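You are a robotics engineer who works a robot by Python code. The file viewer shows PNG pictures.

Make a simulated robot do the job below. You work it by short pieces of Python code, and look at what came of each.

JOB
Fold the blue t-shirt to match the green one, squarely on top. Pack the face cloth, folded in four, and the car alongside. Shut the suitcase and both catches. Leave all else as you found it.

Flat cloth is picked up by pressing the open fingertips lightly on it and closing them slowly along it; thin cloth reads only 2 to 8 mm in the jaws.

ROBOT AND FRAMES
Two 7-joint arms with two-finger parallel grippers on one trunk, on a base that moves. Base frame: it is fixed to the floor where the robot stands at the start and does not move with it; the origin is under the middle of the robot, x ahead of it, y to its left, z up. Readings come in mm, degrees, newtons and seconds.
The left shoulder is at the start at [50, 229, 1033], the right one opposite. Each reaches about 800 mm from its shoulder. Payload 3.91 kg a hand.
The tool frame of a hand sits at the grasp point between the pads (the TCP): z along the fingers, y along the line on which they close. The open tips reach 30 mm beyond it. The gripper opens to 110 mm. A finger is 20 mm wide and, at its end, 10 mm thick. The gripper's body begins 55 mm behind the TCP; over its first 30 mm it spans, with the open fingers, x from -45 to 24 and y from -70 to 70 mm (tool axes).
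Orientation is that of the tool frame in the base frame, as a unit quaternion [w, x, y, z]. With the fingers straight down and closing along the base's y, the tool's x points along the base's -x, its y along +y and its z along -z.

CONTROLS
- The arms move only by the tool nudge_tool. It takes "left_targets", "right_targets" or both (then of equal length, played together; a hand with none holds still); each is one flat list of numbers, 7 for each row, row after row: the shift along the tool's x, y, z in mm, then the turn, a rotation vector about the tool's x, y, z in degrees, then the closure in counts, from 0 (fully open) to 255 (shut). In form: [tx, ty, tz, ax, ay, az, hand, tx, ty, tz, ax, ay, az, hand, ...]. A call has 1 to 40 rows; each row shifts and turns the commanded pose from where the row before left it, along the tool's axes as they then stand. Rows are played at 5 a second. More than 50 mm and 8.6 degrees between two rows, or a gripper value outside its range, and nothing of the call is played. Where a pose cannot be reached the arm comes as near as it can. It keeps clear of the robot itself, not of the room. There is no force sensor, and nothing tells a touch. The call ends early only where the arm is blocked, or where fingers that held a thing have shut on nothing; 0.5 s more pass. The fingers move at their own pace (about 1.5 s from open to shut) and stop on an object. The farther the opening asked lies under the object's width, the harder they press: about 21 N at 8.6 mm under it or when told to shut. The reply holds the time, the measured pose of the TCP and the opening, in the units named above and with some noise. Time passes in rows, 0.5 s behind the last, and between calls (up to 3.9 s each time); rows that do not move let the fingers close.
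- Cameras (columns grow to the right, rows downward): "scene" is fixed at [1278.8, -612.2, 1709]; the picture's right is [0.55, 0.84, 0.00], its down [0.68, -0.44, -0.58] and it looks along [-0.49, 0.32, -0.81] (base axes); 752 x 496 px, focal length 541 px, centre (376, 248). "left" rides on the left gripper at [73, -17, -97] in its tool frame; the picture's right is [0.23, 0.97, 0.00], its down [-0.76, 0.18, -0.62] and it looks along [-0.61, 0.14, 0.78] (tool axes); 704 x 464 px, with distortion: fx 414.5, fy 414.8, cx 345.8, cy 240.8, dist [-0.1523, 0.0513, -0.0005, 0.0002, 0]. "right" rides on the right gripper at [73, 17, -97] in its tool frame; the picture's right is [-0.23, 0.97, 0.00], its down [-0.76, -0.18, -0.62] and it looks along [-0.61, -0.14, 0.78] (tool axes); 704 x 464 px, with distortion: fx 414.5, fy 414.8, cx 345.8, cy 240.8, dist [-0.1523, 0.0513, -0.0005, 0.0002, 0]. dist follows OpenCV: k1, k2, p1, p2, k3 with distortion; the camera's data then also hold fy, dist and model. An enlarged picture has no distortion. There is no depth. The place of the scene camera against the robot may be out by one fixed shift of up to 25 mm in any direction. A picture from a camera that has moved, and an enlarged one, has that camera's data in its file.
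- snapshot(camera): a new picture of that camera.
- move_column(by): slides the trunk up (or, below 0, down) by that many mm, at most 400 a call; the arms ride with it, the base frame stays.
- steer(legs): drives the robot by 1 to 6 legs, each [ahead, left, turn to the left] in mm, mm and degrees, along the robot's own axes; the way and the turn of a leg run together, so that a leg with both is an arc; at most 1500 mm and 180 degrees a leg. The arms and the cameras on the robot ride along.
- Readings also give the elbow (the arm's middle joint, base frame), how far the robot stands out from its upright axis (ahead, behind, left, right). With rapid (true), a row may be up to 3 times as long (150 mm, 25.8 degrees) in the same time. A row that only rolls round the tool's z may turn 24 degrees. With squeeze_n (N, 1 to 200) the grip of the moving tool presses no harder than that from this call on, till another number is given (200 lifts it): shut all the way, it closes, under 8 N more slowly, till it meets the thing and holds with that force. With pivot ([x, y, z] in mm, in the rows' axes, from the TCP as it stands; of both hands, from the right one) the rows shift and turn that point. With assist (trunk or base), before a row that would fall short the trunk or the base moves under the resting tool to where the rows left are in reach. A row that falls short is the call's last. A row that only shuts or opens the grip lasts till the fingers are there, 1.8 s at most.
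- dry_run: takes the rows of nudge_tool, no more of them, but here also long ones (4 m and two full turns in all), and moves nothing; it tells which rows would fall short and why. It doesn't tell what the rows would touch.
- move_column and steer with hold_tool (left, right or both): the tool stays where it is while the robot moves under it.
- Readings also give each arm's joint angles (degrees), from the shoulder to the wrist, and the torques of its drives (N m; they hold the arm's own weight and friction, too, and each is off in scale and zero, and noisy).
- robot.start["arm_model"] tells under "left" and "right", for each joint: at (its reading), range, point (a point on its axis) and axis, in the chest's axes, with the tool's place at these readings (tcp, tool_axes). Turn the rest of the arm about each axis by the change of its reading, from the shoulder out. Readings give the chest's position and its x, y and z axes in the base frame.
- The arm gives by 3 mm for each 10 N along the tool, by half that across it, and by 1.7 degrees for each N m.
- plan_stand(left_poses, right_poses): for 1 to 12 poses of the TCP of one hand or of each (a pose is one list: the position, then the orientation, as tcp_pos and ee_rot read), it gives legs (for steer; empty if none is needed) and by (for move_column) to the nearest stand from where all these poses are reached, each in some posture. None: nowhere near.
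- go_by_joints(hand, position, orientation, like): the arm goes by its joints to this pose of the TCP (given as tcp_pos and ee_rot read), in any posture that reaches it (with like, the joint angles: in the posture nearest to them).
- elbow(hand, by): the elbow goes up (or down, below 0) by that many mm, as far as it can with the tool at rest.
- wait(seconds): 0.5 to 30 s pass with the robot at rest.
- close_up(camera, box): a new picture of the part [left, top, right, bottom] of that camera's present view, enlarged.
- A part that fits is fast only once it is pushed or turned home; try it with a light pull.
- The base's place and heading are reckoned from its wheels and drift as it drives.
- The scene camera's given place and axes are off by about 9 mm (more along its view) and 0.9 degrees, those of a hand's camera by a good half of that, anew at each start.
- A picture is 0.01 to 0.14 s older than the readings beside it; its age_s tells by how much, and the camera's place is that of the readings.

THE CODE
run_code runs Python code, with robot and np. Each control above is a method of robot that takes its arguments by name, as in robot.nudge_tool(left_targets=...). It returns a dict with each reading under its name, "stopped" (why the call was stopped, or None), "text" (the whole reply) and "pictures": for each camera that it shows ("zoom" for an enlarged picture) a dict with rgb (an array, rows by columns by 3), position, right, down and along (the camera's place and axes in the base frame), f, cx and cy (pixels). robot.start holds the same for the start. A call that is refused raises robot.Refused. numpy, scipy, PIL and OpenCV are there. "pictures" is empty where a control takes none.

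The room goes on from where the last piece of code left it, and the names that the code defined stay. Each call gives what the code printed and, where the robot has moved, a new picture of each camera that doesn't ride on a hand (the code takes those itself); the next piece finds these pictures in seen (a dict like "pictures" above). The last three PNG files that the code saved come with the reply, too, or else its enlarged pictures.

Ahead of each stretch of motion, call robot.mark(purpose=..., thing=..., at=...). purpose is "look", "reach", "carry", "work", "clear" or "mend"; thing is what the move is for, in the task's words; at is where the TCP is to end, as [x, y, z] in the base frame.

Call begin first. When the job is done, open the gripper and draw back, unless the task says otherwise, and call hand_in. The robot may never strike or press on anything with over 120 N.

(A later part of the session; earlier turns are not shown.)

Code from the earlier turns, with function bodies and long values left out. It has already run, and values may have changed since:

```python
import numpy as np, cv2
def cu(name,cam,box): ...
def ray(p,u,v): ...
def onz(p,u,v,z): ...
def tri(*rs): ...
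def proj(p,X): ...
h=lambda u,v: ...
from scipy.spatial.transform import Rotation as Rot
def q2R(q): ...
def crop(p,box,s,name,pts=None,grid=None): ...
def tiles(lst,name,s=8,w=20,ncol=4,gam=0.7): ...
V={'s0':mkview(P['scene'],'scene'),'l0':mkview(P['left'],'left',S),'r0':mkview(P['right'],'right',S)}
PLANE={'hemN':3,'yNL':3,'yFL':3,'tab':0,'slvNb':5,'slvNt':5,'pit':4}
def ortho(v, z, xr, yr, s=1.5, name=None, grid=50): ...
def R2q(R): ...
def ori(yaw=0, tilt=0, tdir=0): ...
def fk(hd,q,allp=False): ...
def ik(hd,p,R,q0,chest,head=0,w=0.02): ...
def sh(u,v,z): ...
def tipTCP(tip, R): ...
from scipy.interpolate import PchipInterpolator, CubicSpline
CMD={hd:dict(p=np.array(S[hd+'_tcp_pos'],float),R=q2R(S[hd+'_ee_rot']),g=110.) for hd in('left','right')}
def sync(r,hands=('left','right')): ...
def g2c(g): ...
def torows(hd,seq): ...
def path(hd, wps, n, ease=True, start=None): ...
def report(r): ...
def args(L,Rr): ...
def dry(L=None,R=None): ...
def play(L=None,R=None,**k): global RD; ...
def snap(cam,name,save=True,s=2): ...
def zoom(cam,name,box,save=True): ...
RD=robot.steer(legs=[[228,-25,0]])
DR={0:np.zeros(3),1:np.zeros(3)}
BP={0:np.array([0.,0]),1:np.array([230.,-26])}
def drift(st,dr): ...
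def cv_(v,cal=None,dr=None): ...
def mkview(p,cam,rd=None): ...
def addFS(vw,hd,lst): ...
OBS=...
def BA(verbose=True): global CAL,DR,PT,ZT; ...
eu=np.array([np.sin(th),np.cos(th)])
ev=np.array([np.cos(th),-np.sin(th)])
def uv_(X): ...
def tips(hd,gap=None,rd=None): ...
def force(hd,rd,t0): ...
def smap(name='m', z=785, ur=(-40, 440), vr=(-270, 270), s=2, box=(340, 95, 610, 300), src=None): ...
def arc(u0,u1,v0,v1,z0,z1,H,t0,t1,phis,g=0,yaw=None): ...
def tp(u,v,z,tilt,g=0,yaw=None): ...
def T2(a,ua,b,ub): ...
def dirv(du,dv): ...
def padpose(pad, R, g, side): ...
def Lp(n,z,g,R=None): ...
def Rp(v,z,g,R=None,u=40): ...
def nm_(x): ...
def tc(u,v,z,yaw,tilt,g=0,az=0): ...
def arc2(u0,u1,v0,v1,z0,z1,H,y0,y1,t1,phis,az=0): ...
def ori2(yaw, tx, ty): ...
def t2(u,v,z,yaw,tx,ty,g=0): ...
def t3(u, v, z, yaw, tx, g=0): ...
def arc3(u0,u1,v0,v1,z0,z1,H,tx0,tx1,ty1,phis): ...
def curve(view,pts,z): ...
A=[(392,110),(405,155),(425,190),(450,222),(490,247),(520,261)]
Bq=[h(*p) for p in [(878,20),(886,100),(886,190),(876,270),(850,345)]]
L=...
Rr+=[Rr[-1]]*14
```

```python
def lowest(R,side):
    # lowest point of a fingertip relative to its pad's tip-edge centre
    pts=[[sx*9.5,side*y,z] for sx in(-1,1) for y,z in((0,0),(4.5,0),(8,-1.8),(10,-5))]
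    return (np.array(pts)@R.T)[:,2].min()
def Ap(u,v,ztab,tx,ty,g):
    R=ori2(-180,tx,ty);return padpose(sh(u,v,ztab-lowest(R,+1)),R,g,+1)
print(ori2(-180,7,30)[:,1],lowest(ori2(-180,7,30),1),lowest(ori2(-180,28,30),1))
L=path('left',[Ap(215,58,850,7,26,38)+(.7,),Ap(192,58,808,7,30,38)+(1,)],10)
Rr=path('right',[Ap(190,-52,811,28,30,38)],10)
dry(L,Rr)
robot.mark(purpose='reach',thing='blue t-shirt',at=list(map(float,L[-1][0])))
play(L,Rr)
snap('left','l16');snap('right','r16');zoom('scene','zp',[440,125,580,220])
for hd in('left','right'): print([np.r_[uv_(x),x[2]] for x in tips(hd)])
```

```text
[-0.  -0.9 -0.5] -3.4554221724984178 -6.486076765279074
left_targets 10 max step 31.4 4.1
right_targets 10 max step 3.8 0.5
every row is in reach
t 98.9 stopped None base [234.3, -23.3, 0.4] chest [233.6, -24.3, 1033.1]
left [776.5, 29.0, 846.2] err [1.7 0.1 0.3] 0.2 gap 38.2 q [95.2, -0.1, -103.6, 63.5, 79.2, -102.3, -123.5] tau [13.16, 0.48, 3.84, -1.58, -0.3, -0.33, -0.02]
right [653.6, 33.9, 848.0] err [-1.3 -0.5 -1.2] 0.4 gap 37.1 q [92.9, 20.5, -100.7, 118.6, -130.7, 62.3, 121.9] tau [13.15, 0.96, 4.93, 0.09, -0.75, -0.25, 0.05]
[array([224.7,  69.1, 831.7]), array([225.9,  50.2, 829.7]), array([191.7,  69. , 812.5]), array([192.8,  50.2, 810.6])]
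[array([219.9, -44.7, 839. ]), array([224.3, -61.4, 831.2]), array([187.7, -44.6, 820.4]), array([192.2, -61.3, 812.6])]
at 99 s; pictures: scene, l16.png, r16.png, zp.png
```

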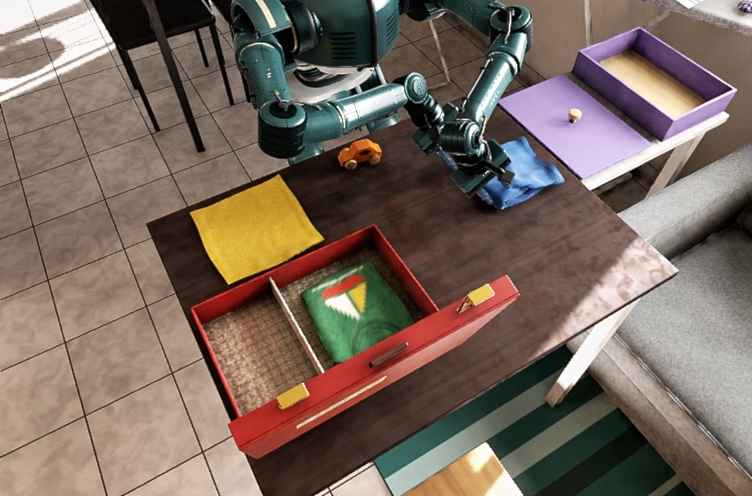

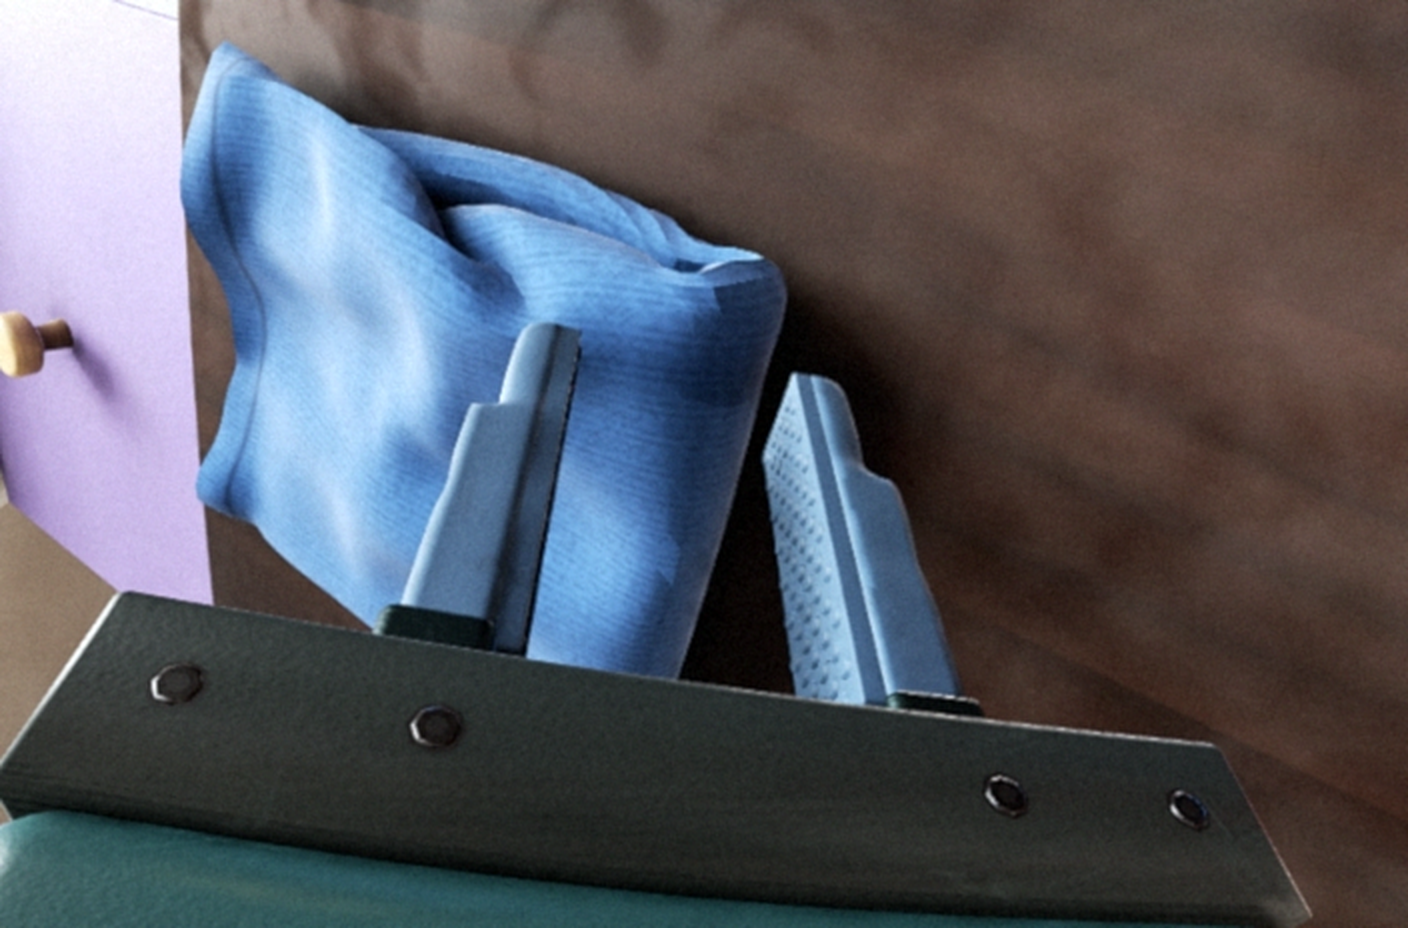

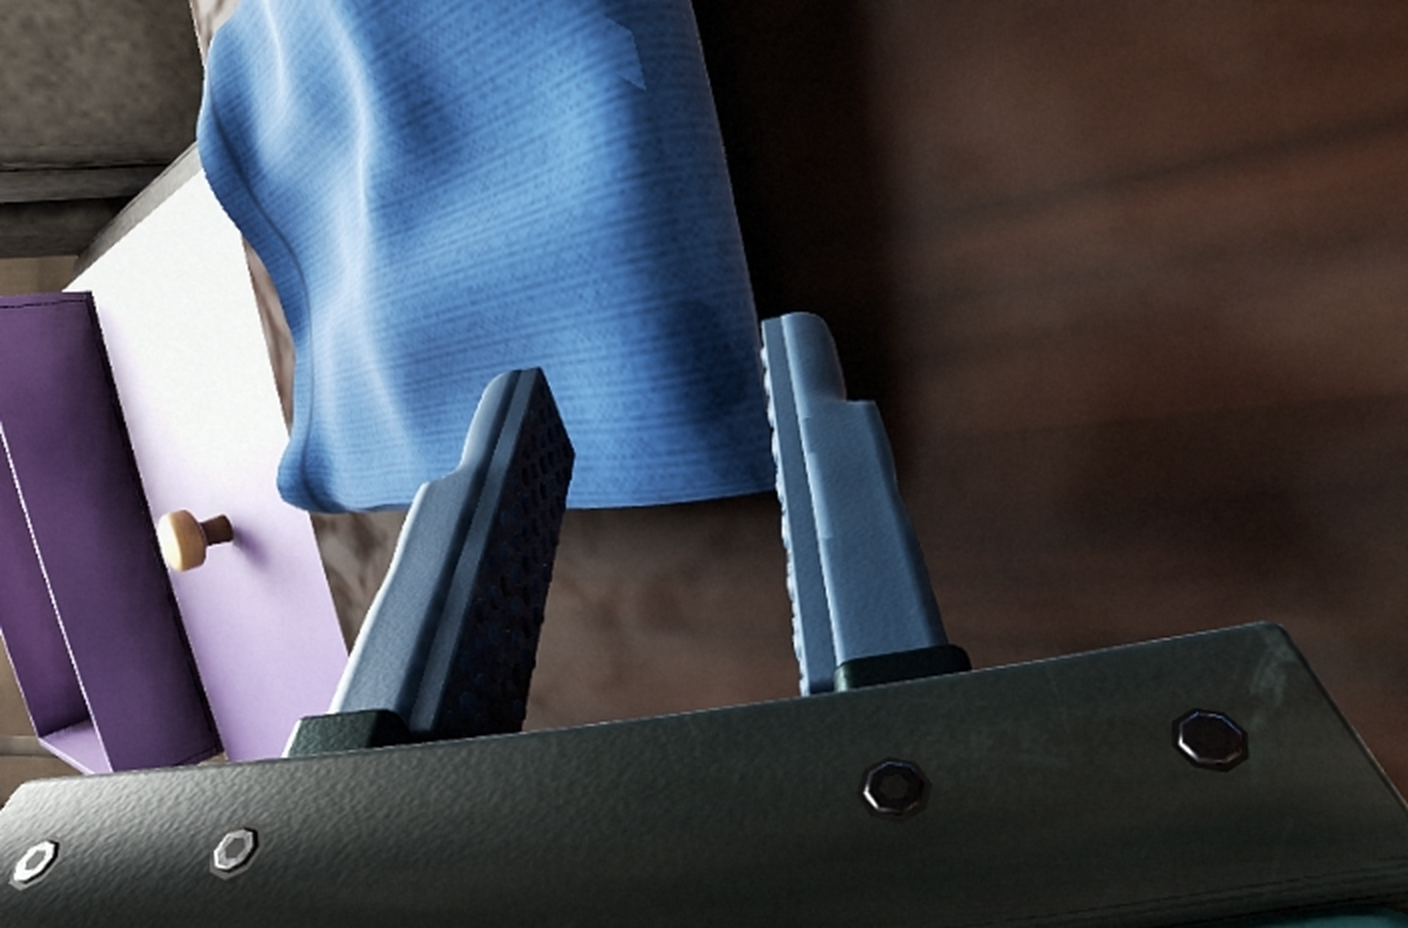

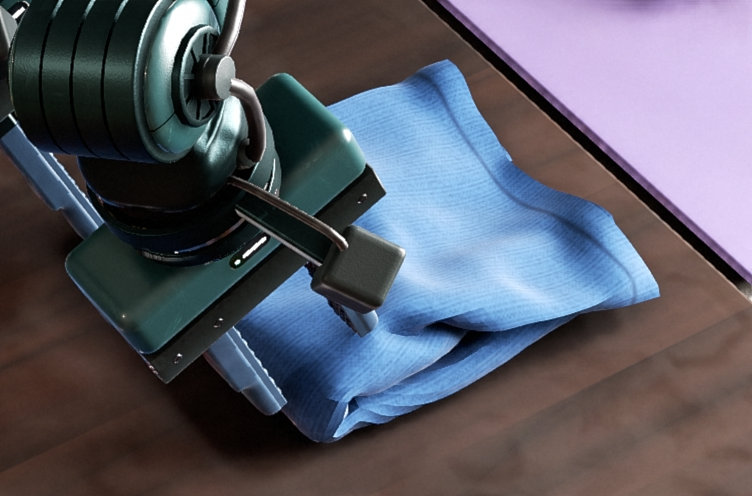

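```python
wl=cv_(V['l16']);wr=cv_(V['r16'])
for z in (784,789,794):
    print(z,'L',[uv_(onz(wl,*h(*p),z)) for p in [(755,252),(787,290),(755,410),(682,675)]],'R',[uv_(onz(wr,*h(*p),z)) for p in [(692,0),(758,320),(770,491)]])
```

```text
784 L [array([215.6,  79.2]), array([206.3,  74. ]), array([205.4,  45. ]), array([202.9, -39.2])] R [array([213.1,  23.8]), array([212.1, -45.2]), array([217. , -82.5])]
789 L [array([213.8,  80.5]), array([204.7,  75.5]), array([203.8,  47.4]), array([201.5, -34.2])] R [array([210. ,  21.4]), array([209. , -45.3]), array([213.7, -81.4])]
794 L [array([211.9,  81.9]), array([203.2,  77. ]), array([202.3,  49.8]), array([200. , -29.3])] R [array([206.8,  19. ]), array([205.8, -45.5]), array([210.4, -80.3])]
at 99 s; pictures: none, as the robot has not moved
```

```python
tau0={hd:np.array(RD[hd+'_joint torques']) for hd in('left','right')}
L=path('left',[Ap(197,56,788,7,30,38)+(.65,),Ap(201,56,778.5,7,30,38)+(1,)],5)
Rr=path('right',[Ap(201,-53,792,28,30,38)+(.65,),Ap(206,-53,783.5,28,30,38)+(1,)],5)
play(L,Rr)
for hd in tau0: print(hd,force(hd,RD,tau0[hd]))
snap('left','l16',s=1.5);snap('right','r16',s=1.5)
```

```text
t 100.5 stopped None base [234.3, -23.3, 0.3] chest [233.2, -24.7, 1034.7]
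left [774.1, 38.1, 817.6] err [0.8 0.1 1.2] 0.0 gap 38.2 q [92.3, 1.3, -104.9, 65.1, 77.3, -99.9, -122.1] tau [12.9, 0.3, 3.74, -1.66, -0.3, -0.49, -0.03]
right [653.3, 48.3, 822.9] err [-1.4 -2.1  1.2] 0.2 gap 36.7 q [89.8, 17.2, -102.7, 115.5, -134.7, 61.4, 123.5] tau [11.81, 0.2, 4.13, -0.44, -0.54, -0.42, 0.02]
left [ 0.3 -0.   0.3]
right [-1.8 -3.5  4.4]
at 100 s; pictures: scene, l16.png, r16.png
```

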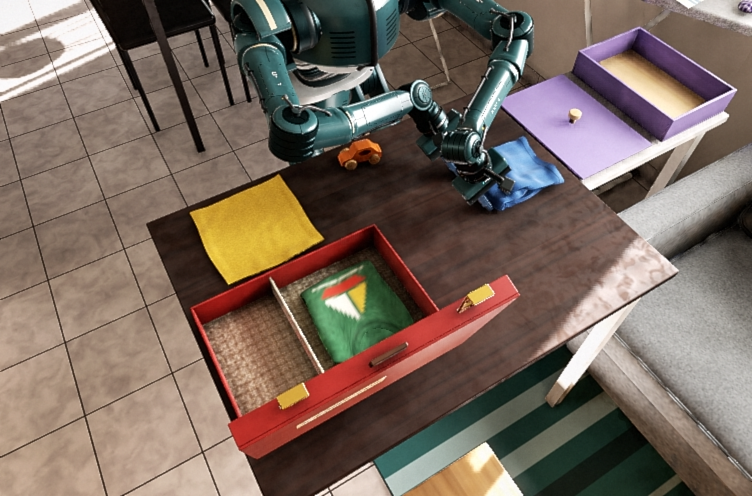

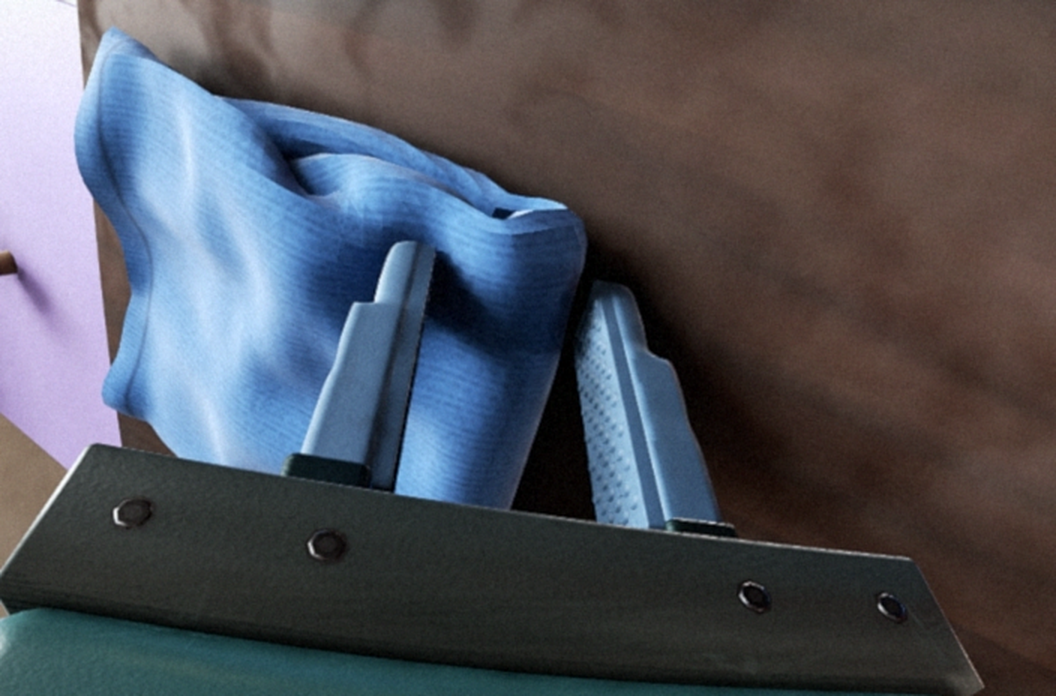

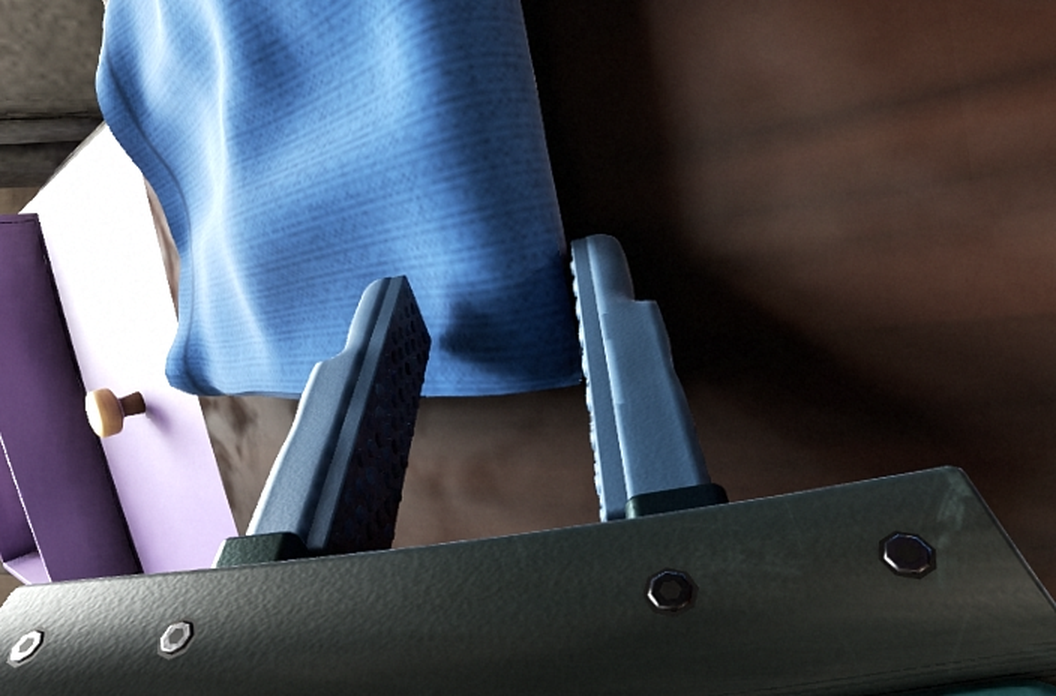

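```python
n=8;L=[];Rr=[]
for i in range(1,n+1):
    f=i/n;g=38*(1-f);s=min(1,f/.75);ge=max(g,9)
    p,R,_=Ap(201+21*s,56,778.5,7,30,ge);L.append((p,R,g))
    p,R,_=Ap(206+21*s,-53,784.5,28,30,ge);Rr.append((p,R,g))
L+=[L[-1]];Rr+=[Rr[-1]]
play(L,Rr)
snap('left','l17');snap('right','r17');zoom('scene','zp',[440,125,580,220])
```

```text
t 107.5 stopped None base [234.3, -23.3, 0.4] chest [233.0, -24.5, 1034.6]
left [774.2, 45.9, 812.6] err [ 0.5 -0.6  3.5] 0.4 gap 7.9 q [91.9, 2.4, -105.2, 66.1, 76.7, -99.6, -121.8] tau [11.06, -0.18, 3.14, -1.62, -0.22, 0.27, -0.04]
right [653.6, 59.0, 817.2] err [-1.5  0.2  1.8] 0.4 gap 8.6 q [88.6, 15.3, -102.7, 113.7, -135.8, 61.6, 124.0] tau [11.41, -0.07, 3.55, 1.11, 0.07, -0.18, 0.01]
at 108 s; pictures: scene, l17.png, r17.png, zp.png
```

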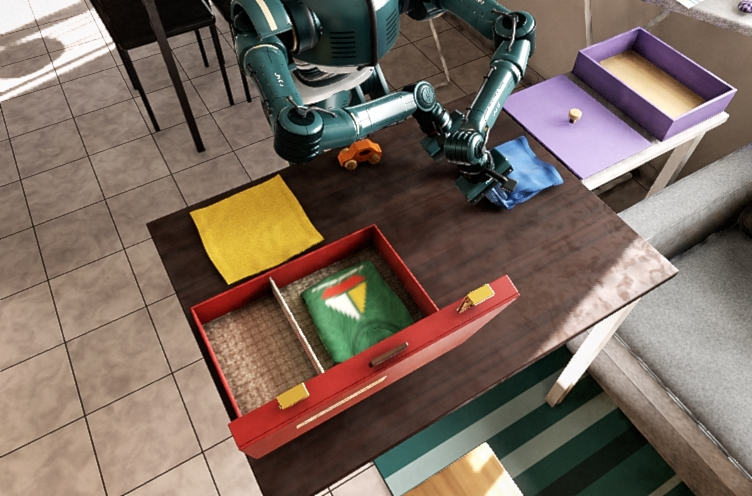

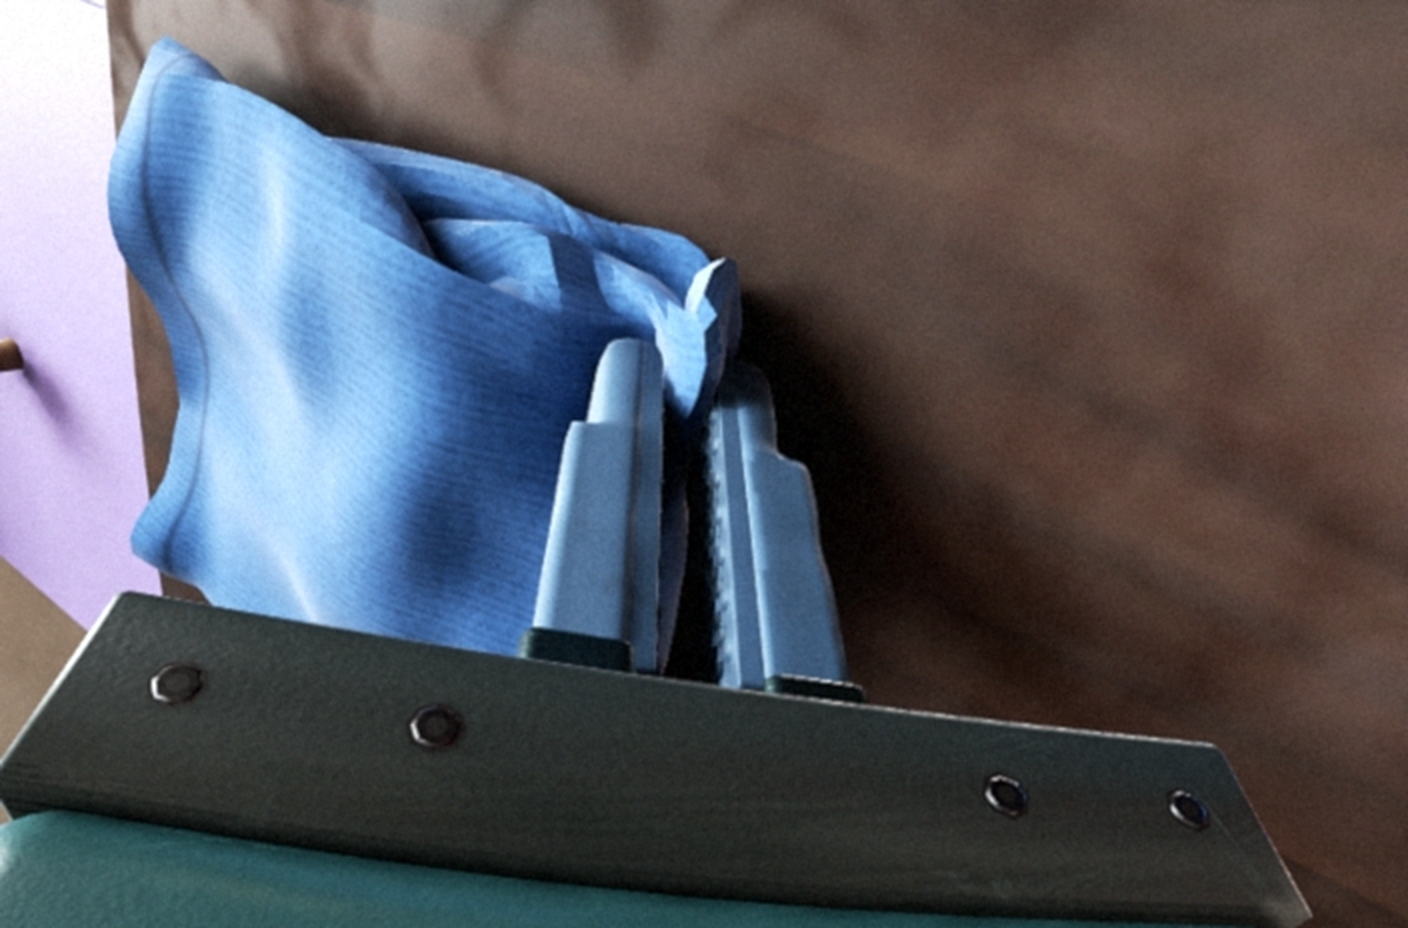

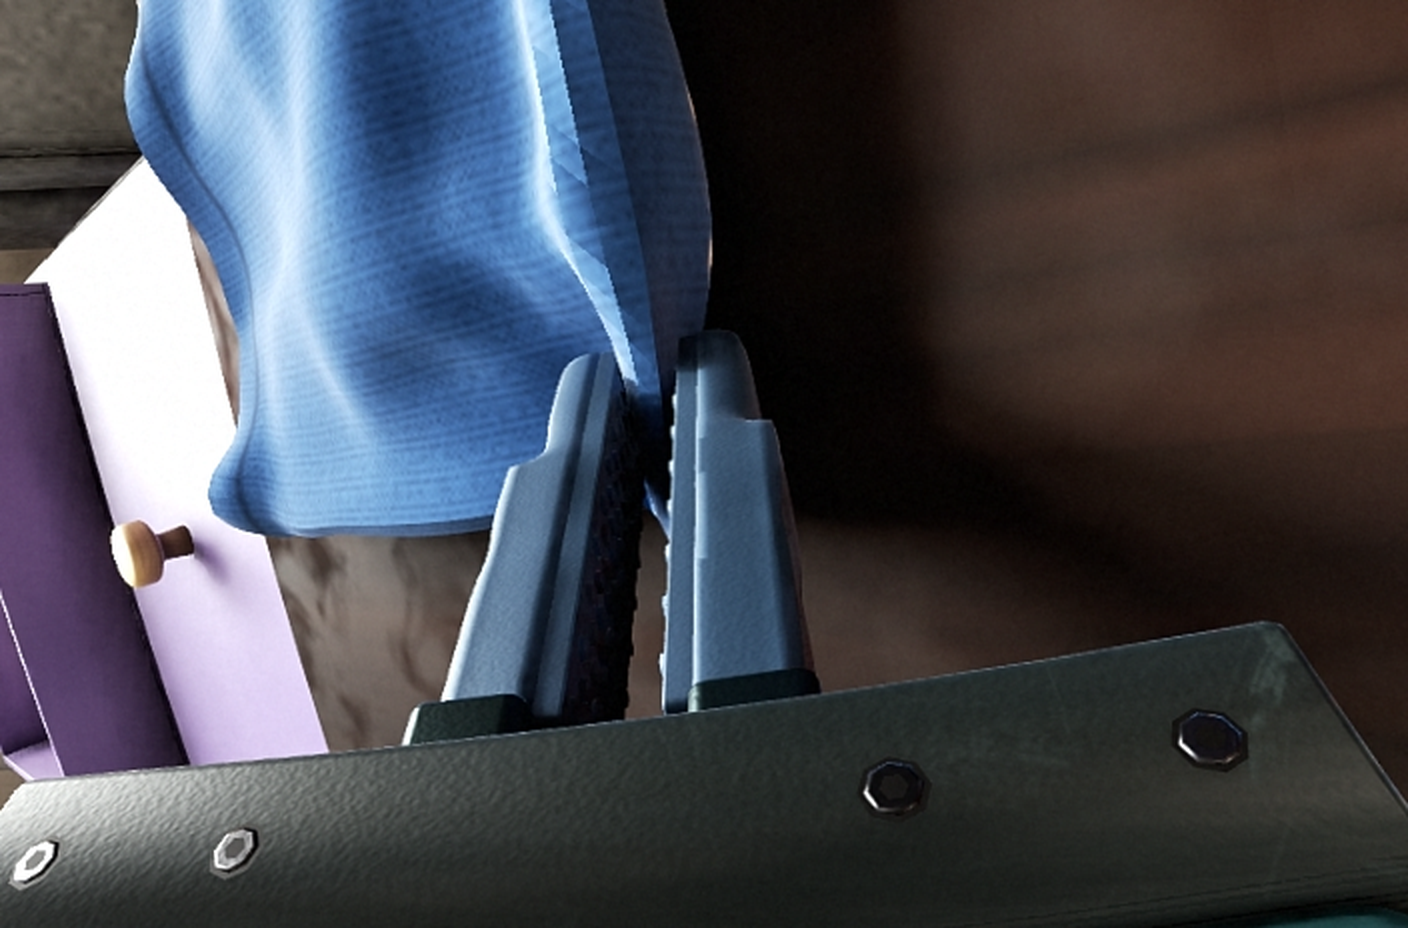

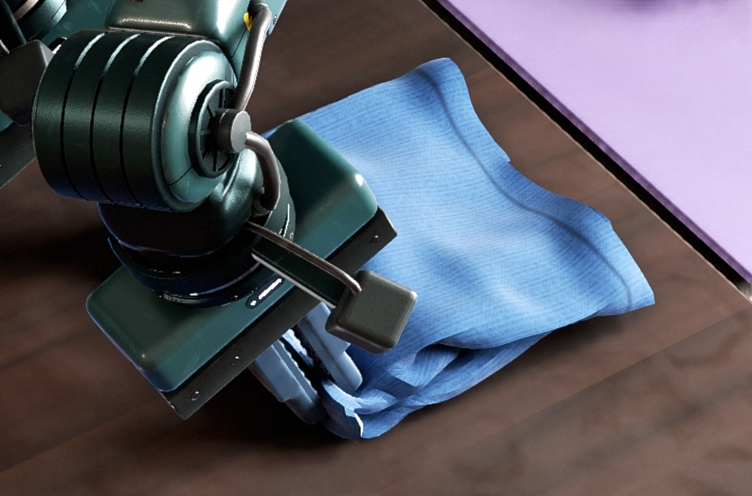

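```python
HS=54.5
def pair(c,psi,ty,txL,txR,g=0,hs=None):
    hs=HS if hs is None else hs
    Rz=Rot.from_euler('z',psi,degrees=True).as_matrix();out=[]
    for s,tx,du,dz in((1,txL,0,-2.5),(-1,txR,0,2.5)):
        R=Rz@ori2(-180,tx,ty);tip=np.array(c,float)+Rz@np.r_[ev*s*hs+eu*du,0]+[0,0,dz]
        out.append((tip-R@np.array([0,0,29.]),R,g))
    return out
def ppath(keys,n,ease=True):
    # keys: rows (s,x,y,z,psi,ty,txL,txR,g)
    K=np.array(keys,float);f=PchipInterpolator(K[:,0],K[:,1:]);t=np.arange(1,n+1)/n
    if ease: t=0.55*t+0.45*(1-np.cos(np.pi*t))/2
    A=[pair(k[:3],*k[3:]) for k in f(np.clip(t,0,1))]
    return [a[0] for a in A],[a[1] for a in A]
c0=sh(228.5,1.5,788)
print(c0,[p[0] for p in pair(c0,0,30,7,28)],CMD['left']['p'],CMD['right']['p'])
K1=[(0,*c0,0,30,7,28,0),(.2,*sh(250,0,860),0,22,7,28,0),(.45,*sh(255,-8,985),12,2,6,27,0),(.72,710,30,1045,52,-16,0,21,0),(1,730,-24,1075,90,-30,-9,12,0)]
L,Rr=ppath(K1,28)
dry(L,Rr)
for cz in (1033,1133):
  ch=np.array([234,-355,cz]);print(cz)
  qs={'left':np.array([100,40,-90,100,90,-90,-20.]),'right':np.array([100,40,-90,100,-90,90,20.])}
  for c,ty in (([730,-355,1075],-30),([925,-358,1020],-45),([860,-355,900],-35),([778,-351,820],-25)):
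    for hd,w_ in zip(('left','right'),pair(c,90,ty,-9,12)):
        r=ik(hd,w_[0],w_[1],qs[hd],ch,.4);qs[hd]=r[0];print(hd,w_[0],r)
```

```text
[723.6  65.9 788. ] [array([773.8,  49.1, 810.4]), array([654.9,  56.4, 812.7])] [773.7  46.5 809.1] [655.1  58.8 815.4]
left_targets 28 max step 24.7 8.0
right_targets 28 max step 24.2 8.0
every row is in reach
1033
left [ 718.6 -295.3 1097.3] (array([114.9,  28.3, -79. ,  97.2,  90.9, -89.4, -24.3]), 0.0, 0.0, array([ 535.8,    6. , 1155.3]))
right [ 712.9 -414.8 1102.1] (array([115.5,  29.8, -78.4,  99.2, -89.2,  89.9, -18.2]), 0.0, 0.0, array([ 536.5, -718.8, 1156.5]))
left [ 907.6 -298.  1037.8] (array([104.4,  17.6, -87.9,  67. ,  73.2, -63.9, -42.5]), 0.0, 0.0, array([ 573.7,  -48.7, 1108.7]))
right [ 902.  -417.5 1042.6] (array([ 105.1,   20.3,  -88.2,   70.7, -108.3,   65.1,  -36.3]), 0.0, 0.0, array([ 573.4, -670.3, 1111.4]))
left [ 846.5 -295.2  921. ] (array([ 96.9,  24.6, -92.4,  84.3,  70.9, -64.7, -30.9]), 0.0, 0.0, array([ 569.8,  -12.8, 1066.9]))
right [ 840.8 -414.7  925.7] (array([  97.3,   26.5,  -92.3,   87.4, -110.5,   65.5,  -24.2]), 0.0, 0.0, array([ 570.5, -702.1, 1068.8]))
left [ 768.8 -291.4  843.5] (array([ 91.8,  29.5, -95.8,  98.1,  70.9, -66.8, -21.7]), 0.0, 0.0, array([ 560.9,   11.9, 1039.8]))
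right [ 763.1 -410.9  848.2] (array([  91.9,   30.5,  -95.3,  100.6, -110.6,   67.1,  -14.3]), 0.0, 0.0, array([ 563.8, -721.7, 1040.4]))
1133
left [ 718.6 -295.3 1097.3] (array([105.4,  32. , -84.2, 108.1,  80.8, -81.7, -17.7]), 0.0, 0.0, array([ 544.5,   23.5, 1207.5]))
right [ 712.9 -414.8 1102.1] (array([107.3,  33.6, -85.4, 110.3, -98.8,  81.1, -11.2]), 0.0, 0.0, array([ 543.2, -736.9, 1214.6]))
left [ 907.6 -298.  1037.8] (array([ 95.6,  20.1, -92.1,  73.1,  63.8, -56.4, -34.6]), 0.0, 0.0, array([ 578.4,  -35.9, 1161.4]))
right [ 902.  -417.5 1042.6] (array([  97.3,   22.7,  -94. ,   76.8, -117.1,   57. ,  -27.7]), 0.0, 0.0, array([ 577.8, -682.7, 1169.1]))
left [ 846.5 -295.2  921. ] (array([ 87.2,  24.2, -96.6,  83.8,  60.7, -56.7, -26.1]), 0.0, 0.0, array([ 572.1,  -14.7, 1116.6]))
right [ 840.8 -414.7  925.7] (array([  88.7,   26.1,  -98.1,   87. , -120.5,   56.8,  -18.4]), 0.0, 0.0, array([ 573.4, -700. , 1123.6]))
left [ 768.8 -291.4  843.5] (array([  81.3,   27.8, -100.1,   93.9,   59.8,  -58.7,  -19. ]), 0.0, 0.0, array([ 561.2,    3.3, 1086.6]))
right [ 763.1 -410.9  848.2] (array([  82.4,   28.6, -101.3,   96.5, -121.7,   58.3,  -10.7]), 0.0, 0.0, array([ 565.1, -712.8, 1091.8]))
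at 108 s; pictures: scene
```

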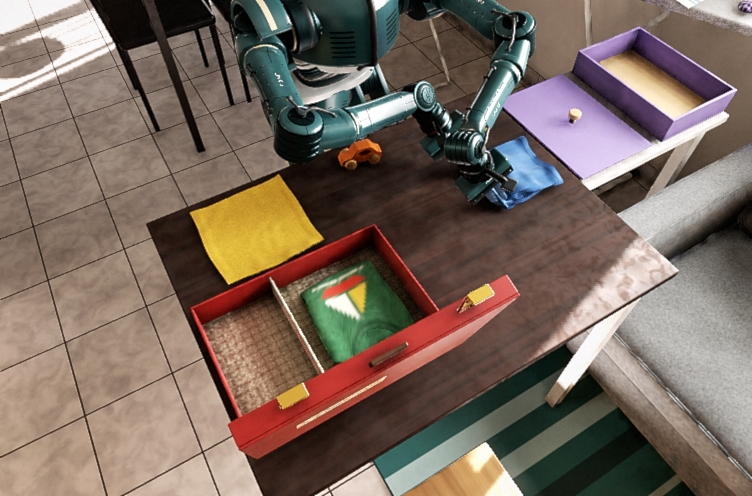

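```python
K1=[(0,*c0,0,30,7,28,0),(.2,*sh(250,0,860),0,22,7,28,0),(.43,*sh(255,-8,985),10,3,6,27,0),(.72,710,30,1045,52,-16,0,21,0),(1,730,0,1075,90,-28,-9,12,0)]
L,Rr=ppath(K1,32)
robot.mark(purpose='carry',thing='blue t-shirt',at=[769,-291,843])
play(L,Rr)
zoom('scene','z',[400,0,640,240]);snap('left','l18',s=1);snap('right','r18',s=1)
```

```text
t 114.4 stopped None base [234.3, -23.3, 0.4] chest [233.6, -24.2, 1033.5]
left [720.9, 60.0, 1099.3] err [1.5 0.4 1.5] 0.3 gap 6.5 q [116.0, 31.7, -80.3, 96.6, 94.2, -89.3, -28.0] tau [10.07, -0.05, 4.52, -3.43, -0.52, 0.22, 0.02]
right [712.4, -59.5, 1102.2] err [-1.4  0.3 -0.3] 0.1 gap 7.9 q [115.0, 25.2, -77.8, 95.6, -88.7, 91.0, -16.9] tau [13.14, 1.23, 4.36, -2.61, -0.83, -0.15, -0.05]
at 115 s; pictures: scene, z.png, l18.png, r18.png
```

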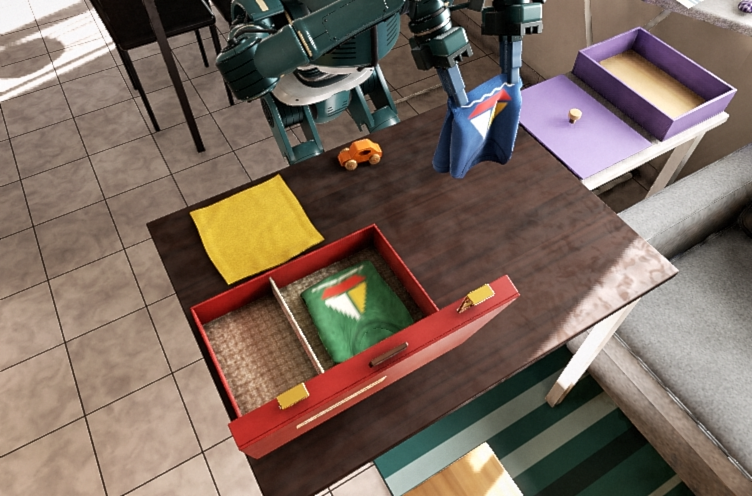

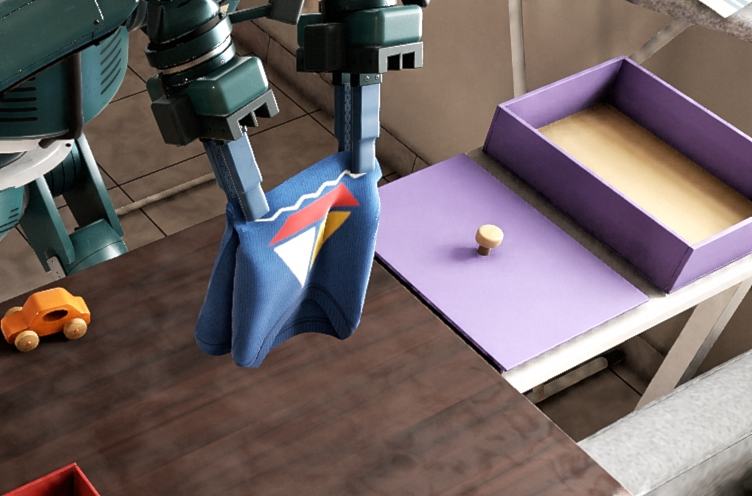

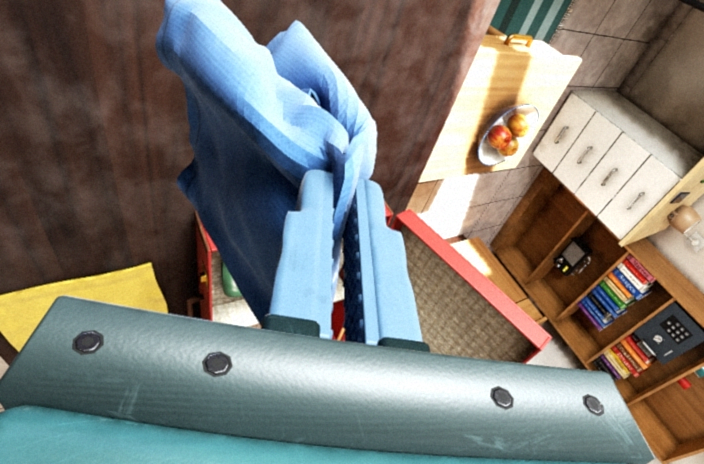

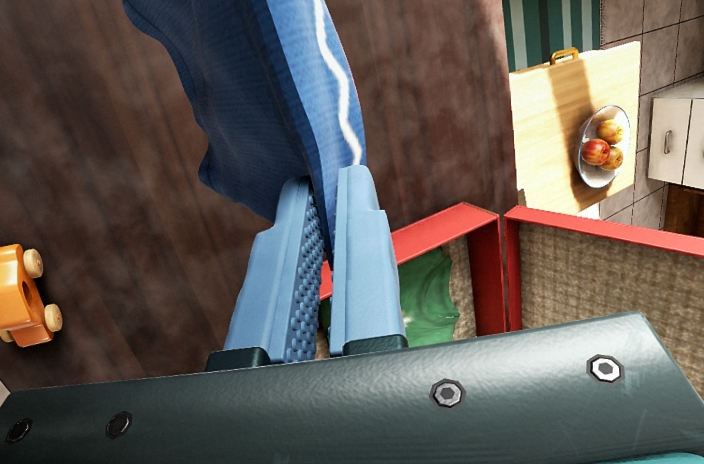

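```python
old={hd:dict(CMD[hd]) for hd in CMD};r0=RD
def carry_cmd(r0,r1):
    a0=np.array(r0['robot x, y, heading']);a1=np.array(r1['robot x, y, heading'])
    Rz=Rot.from_euler('z',a1[2]-a0[2],degrees=True).as_matrix()
    for hd in CMD:
        CMD[hd]['p']=np.array(r1[hd+'_tcp_pos'])+Rz@(CMD[hd]['p']-np.array(r0[hd+'_tcp_pos']));CMD[hd]['R']=Rz@CMD[hd]['R']
RD=robot.steer(legs=[[-10,-355,0]]);carry_cmd(r0,RD);report(RD)
STAND=2;DR[2]=np.zeros(3);BP[2]=np.array(RD['robot x, y, heading'][:2])
zoom('scene','g2',[180,0,420,220]);snap('left','l19');snap('right','r19')
```

```text
t 122.8 stopped stopped in leg 1: the robot was blocked (the scanner: something stands in the base's way); the commanded pose is now the measured one base [226.0, -344.4, 0.5] chest [227.5, -346.1, 1033.5]
left [714.4, -261.4, 1098.0] err [1.5 0.4 1.5] 0.3 gap 6.5 q [115.9, 31.7, -80.3, 96.7, 94.1, -89.2, -27.9] tau [10.17, -0.63, 4.33, -3.47, -0.44, 0.18, 0.02]
right [707.0, -380.4, 1102.0] err [-1.4  0.3 -0.3] 0.1 gap 7.9 q [115.0, 25.2, -77.8, 95.5, -88.8, 91.0, -16.9] tau [13.53, 1.11, 4.21, -2.96, -0.68, -0.14, 0.03]
at 123 s; pictures: scene, g2.png, l19.png, r19.png
```

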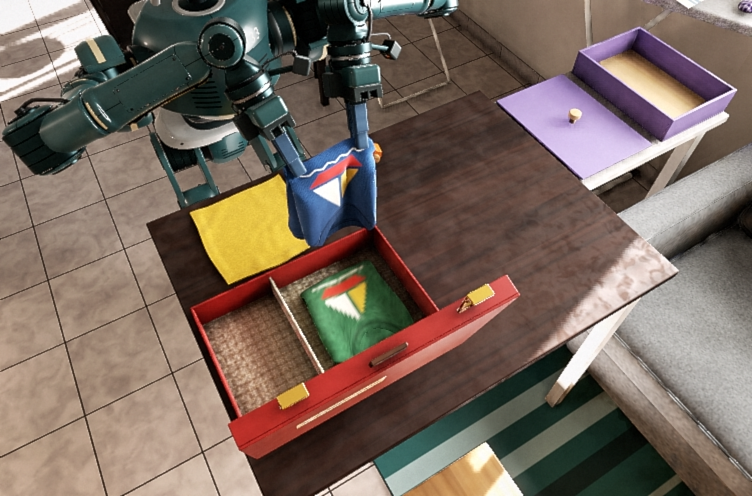

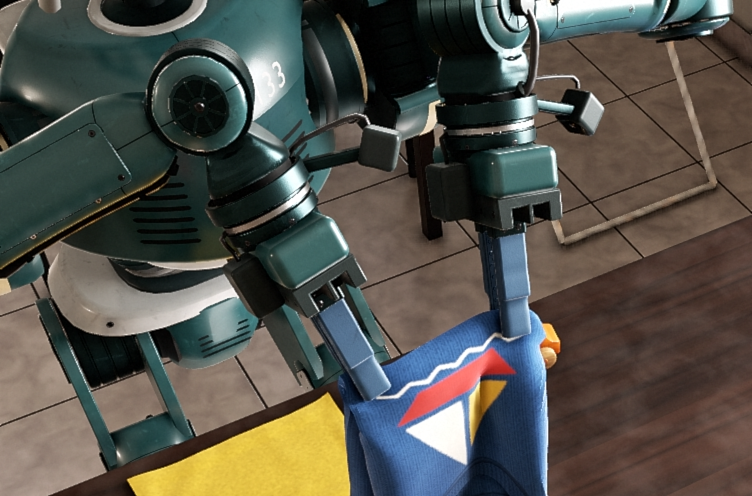

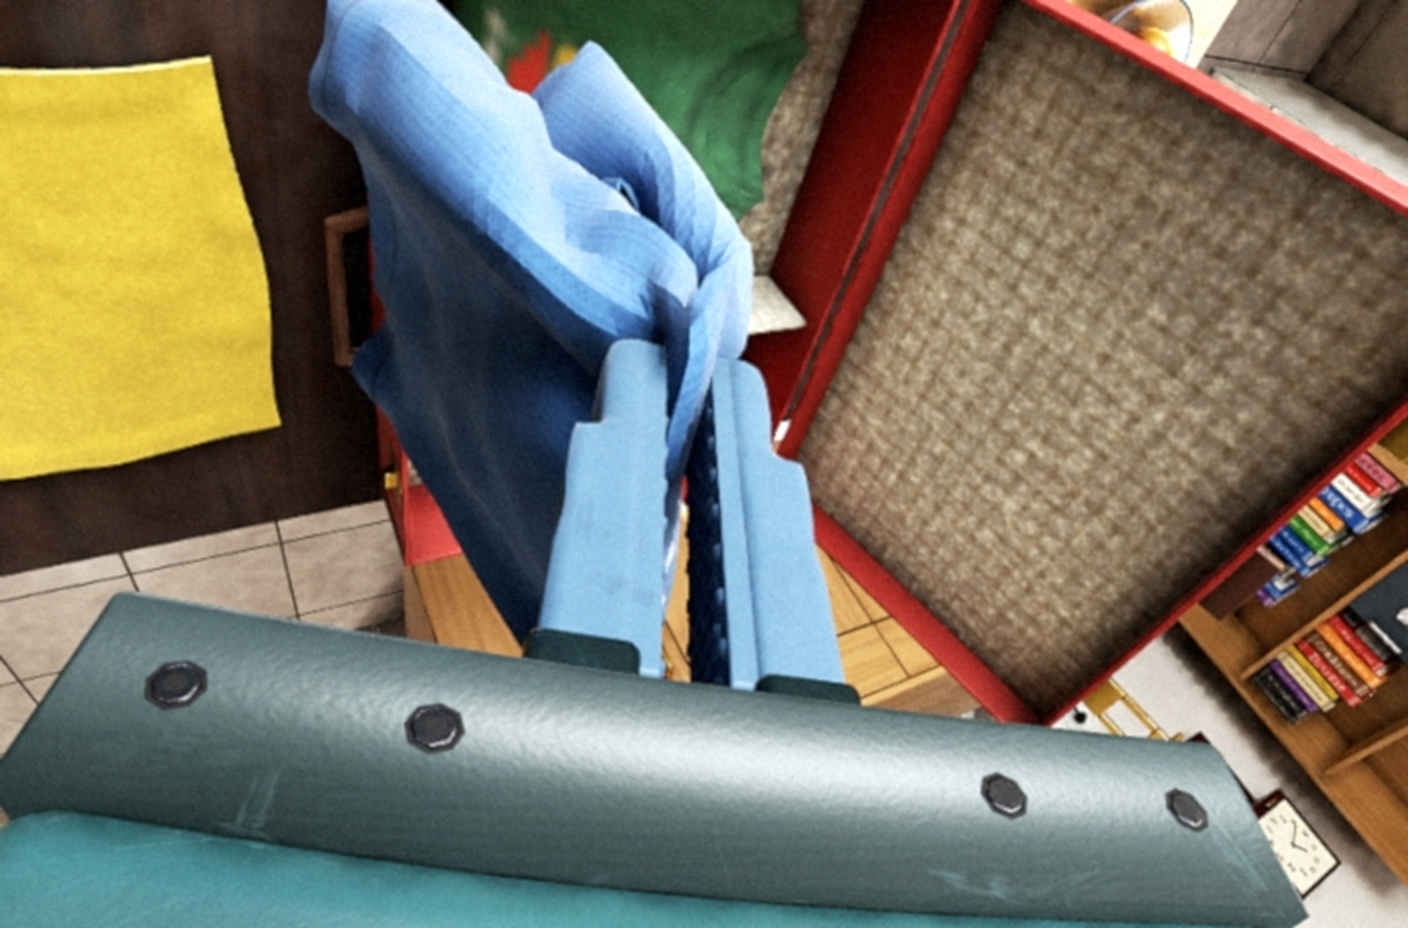

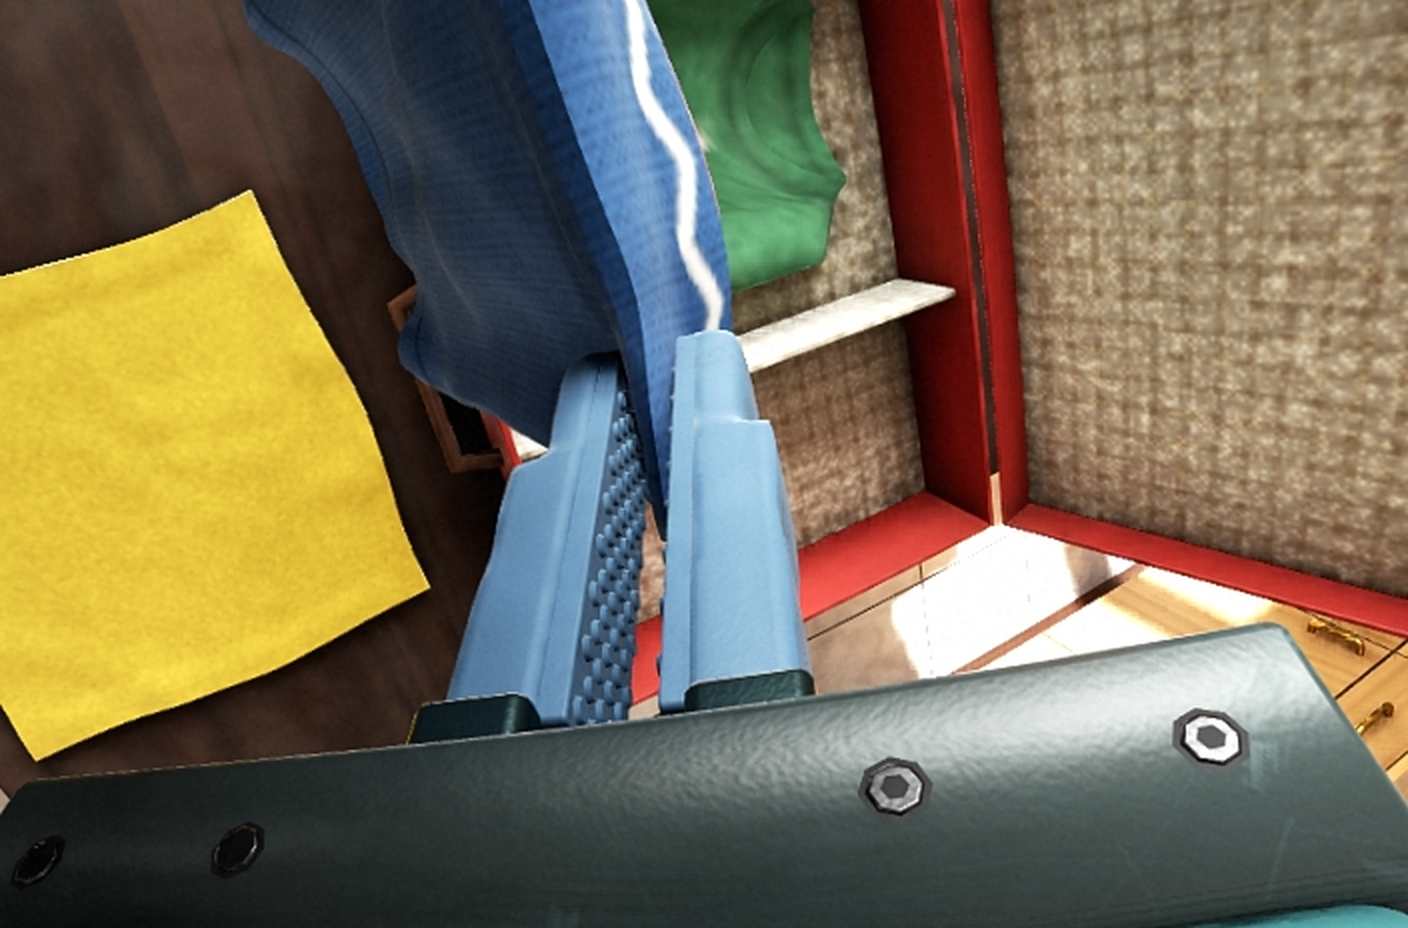

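```python
sync(RD);CMD['left']['g']=CMD['right']['g']=0
OBS+=[('yFL','l19',*h(209,57),1.5),('yFR','l19',*h(280,427),1.5),('yFL','r19',*h(250,190),1.5),('yFR','r19',*h(429,588),1.5),('yNR','r19',*h(35,760),1.5),
('yFR','yellow',270,457,2.5),('yNR','yellow',127,193,2.5),('divF','l19',*h(805,325),2),('divF','r19',*h(954,292),2),('gnR','r19',*h(846,180),2),('gnR','r10',*h(1333,636),3),('gnL','l19',*h(807,43),2),('gnL','r10',*h(1386,481),2),
('cNL','l11',*h(1143,735),6)]
OBS.pop()
PLANE.update(yFR=3,yNR=3);ZOBS=[(780.5,1.0)]
BA()
G=cv_(V['green'])
print('green',[onz(G,*uv,z) for uv,z in [((402,83),800),((177,196),800),((293,422),795),((555,293),797)]])
w=cv_(V['r19']);print([onz(w,*h(*p),z) for p,z in [((823,264),793),((735,288),795),((898,278),786),((926,491),786),((998,526),855)]])
zoom('scene','z',[270,110,410,260])
```

```text
{'scene': array([23.62,  1.32,  4.57, -0.05, -0.45, -0.2 ]), 'left': array([ 1.99, -4.17, -7.47,  0.08,  0.27, -0.07]), 'right': array([ 5.57, -3.38,  4.75,  0.33, -0.46, -0.54])} {2: array([0., 0., 0.]), 1: array([-1.98, -0.61, -0.07]), 0: array([ 0.71, -0.27, -0.18])} [ 29.39   9.5   -0.19 780.96] sd zt 0.9295482411739314 cost 26.661580490457755
[ 1.6  0.1  0.3 -0.1 -0.7 -0.3  0.5 -1.  -1.9  0.2  0.8 -0.2  1.4 -0.8  1.2  0.9 -1.3 -1.6 -0.3 -0.7 -0.3 -0.3 -0.1 -0.1  0.1 -0.  -0.3  0.2  0.1 -0.1 -0.2
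  0.4  0.9 -0.2 -0.6  0.3 -0.3  0.3 -1.  -0.1  0.5 -0.  -0.6  0.   0.3 -0.3 -0.8 -0.1  0.4  0.2 -0.1 -0.1 -0.1 -0.5  0.5  0.3  0.3 -0.4 -1.2 -0.1  0.5  0.2
 -0.5 -0.6 -0.8 -0.   0.8 -0.2 -0.3 -0.  -0.1  0.   0.1 -0.4  0.3  0.1 -0.7 -0.   0.6 -0.3 -0.4  0.2  0.2 -0.3  0.1 -0.5 -0.1  0.5 -0.   0.   0.  -0.   0.
  0.4  0.4 -0.4  0.1 -0.2 -0.6 -0.2 -1.8  1.7  0.9 -0.3  0.6 -0.4  0.4 -0.2  0.5  0.2  0.5  0.8  0.1 -0.6  0.2 -0.2  0.1  0.3  0.   0.5  0.1 -0.3 -0.   0.2
 -0.7 -0.1  0.9  0.2 -0.7 -0.4  0.  -0.2 -0.2  0.1  0.4  0.1  1.4  0.3 -1.5  0.4  0.5  0.2  0.7  0.2  0.6 -0.3 -1.1 -0.4 -1.  -0.  -0.9  0.2  0.8  0.3  0.8
  0.2  0.7 -0.4 -0.4 -0.3 -0.3 -0.1 -0.4  0.2  0.6  0.8 -0.6  0.3 -0.5 -0.   0.1 -0.6 -0.5  0.1  0.8  0.1  0.5]
{'cNL': array([ 724. , -236.1,  854.4]), 'divF': array([ 960.1, -467.2,  854.9]), 'gnL': array([ 945.9, -315.4,  796. ]), 'gnR': array([ 940.5, -401.5,  803.5]), 'hemF': array([ 858.4, -169.7,  784.1]), 'hemN': array([ 560.2, -158.2,  784.2]), 'nkF': array([775.2, 229.1, 784.3]), 'nkN': array([676.8, 233.5, 784.1]), 'pit': array([566.3,  70.7, 784.9]), 'pur1': array([480.2, 307.3, 752.4]), 'pur2': array([492.3, 534.3, 752.3]), 'pur3': array([807.3, 294.6, 754.8]), 'shF': array([851.5, 186.6, 785. ]), 'slvNb': array([532.3,  57.1, 786.4]), 'slvNt': array([485.1, 139.8, 785.1]), 'tab': array([441.1, 274.9, 780.1]), 'yFL': array([ 654.5, -319.2,  785.2]), 'yFR': array([ 649.2, -534.8,  785.1]), 'yNL': array([ 434.7, -314.4,  784.9]), 'yNR': array([ 430.3, -531. ,  784.2]), 'ysail': array([ 802.8, -307.4,  807.2])}
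green [array([ 758.4, -274.6,  800. ]), array([ 754.8, -428.3,  800. ]), array([ 912.2, -441.4,  795. ]), array([ 925.8, -277.5,  797. ])]
[array([ 922.1, -444.8,  793. ]), array([ 863.7, -439.1,  795. ]), array([ 976.6, -471.9,  786. ]), array([ 971.8, -623.1,  786. ]), array([ 973.6, -623.6,  855. ])]
at 123 s; pictures: z.png
```

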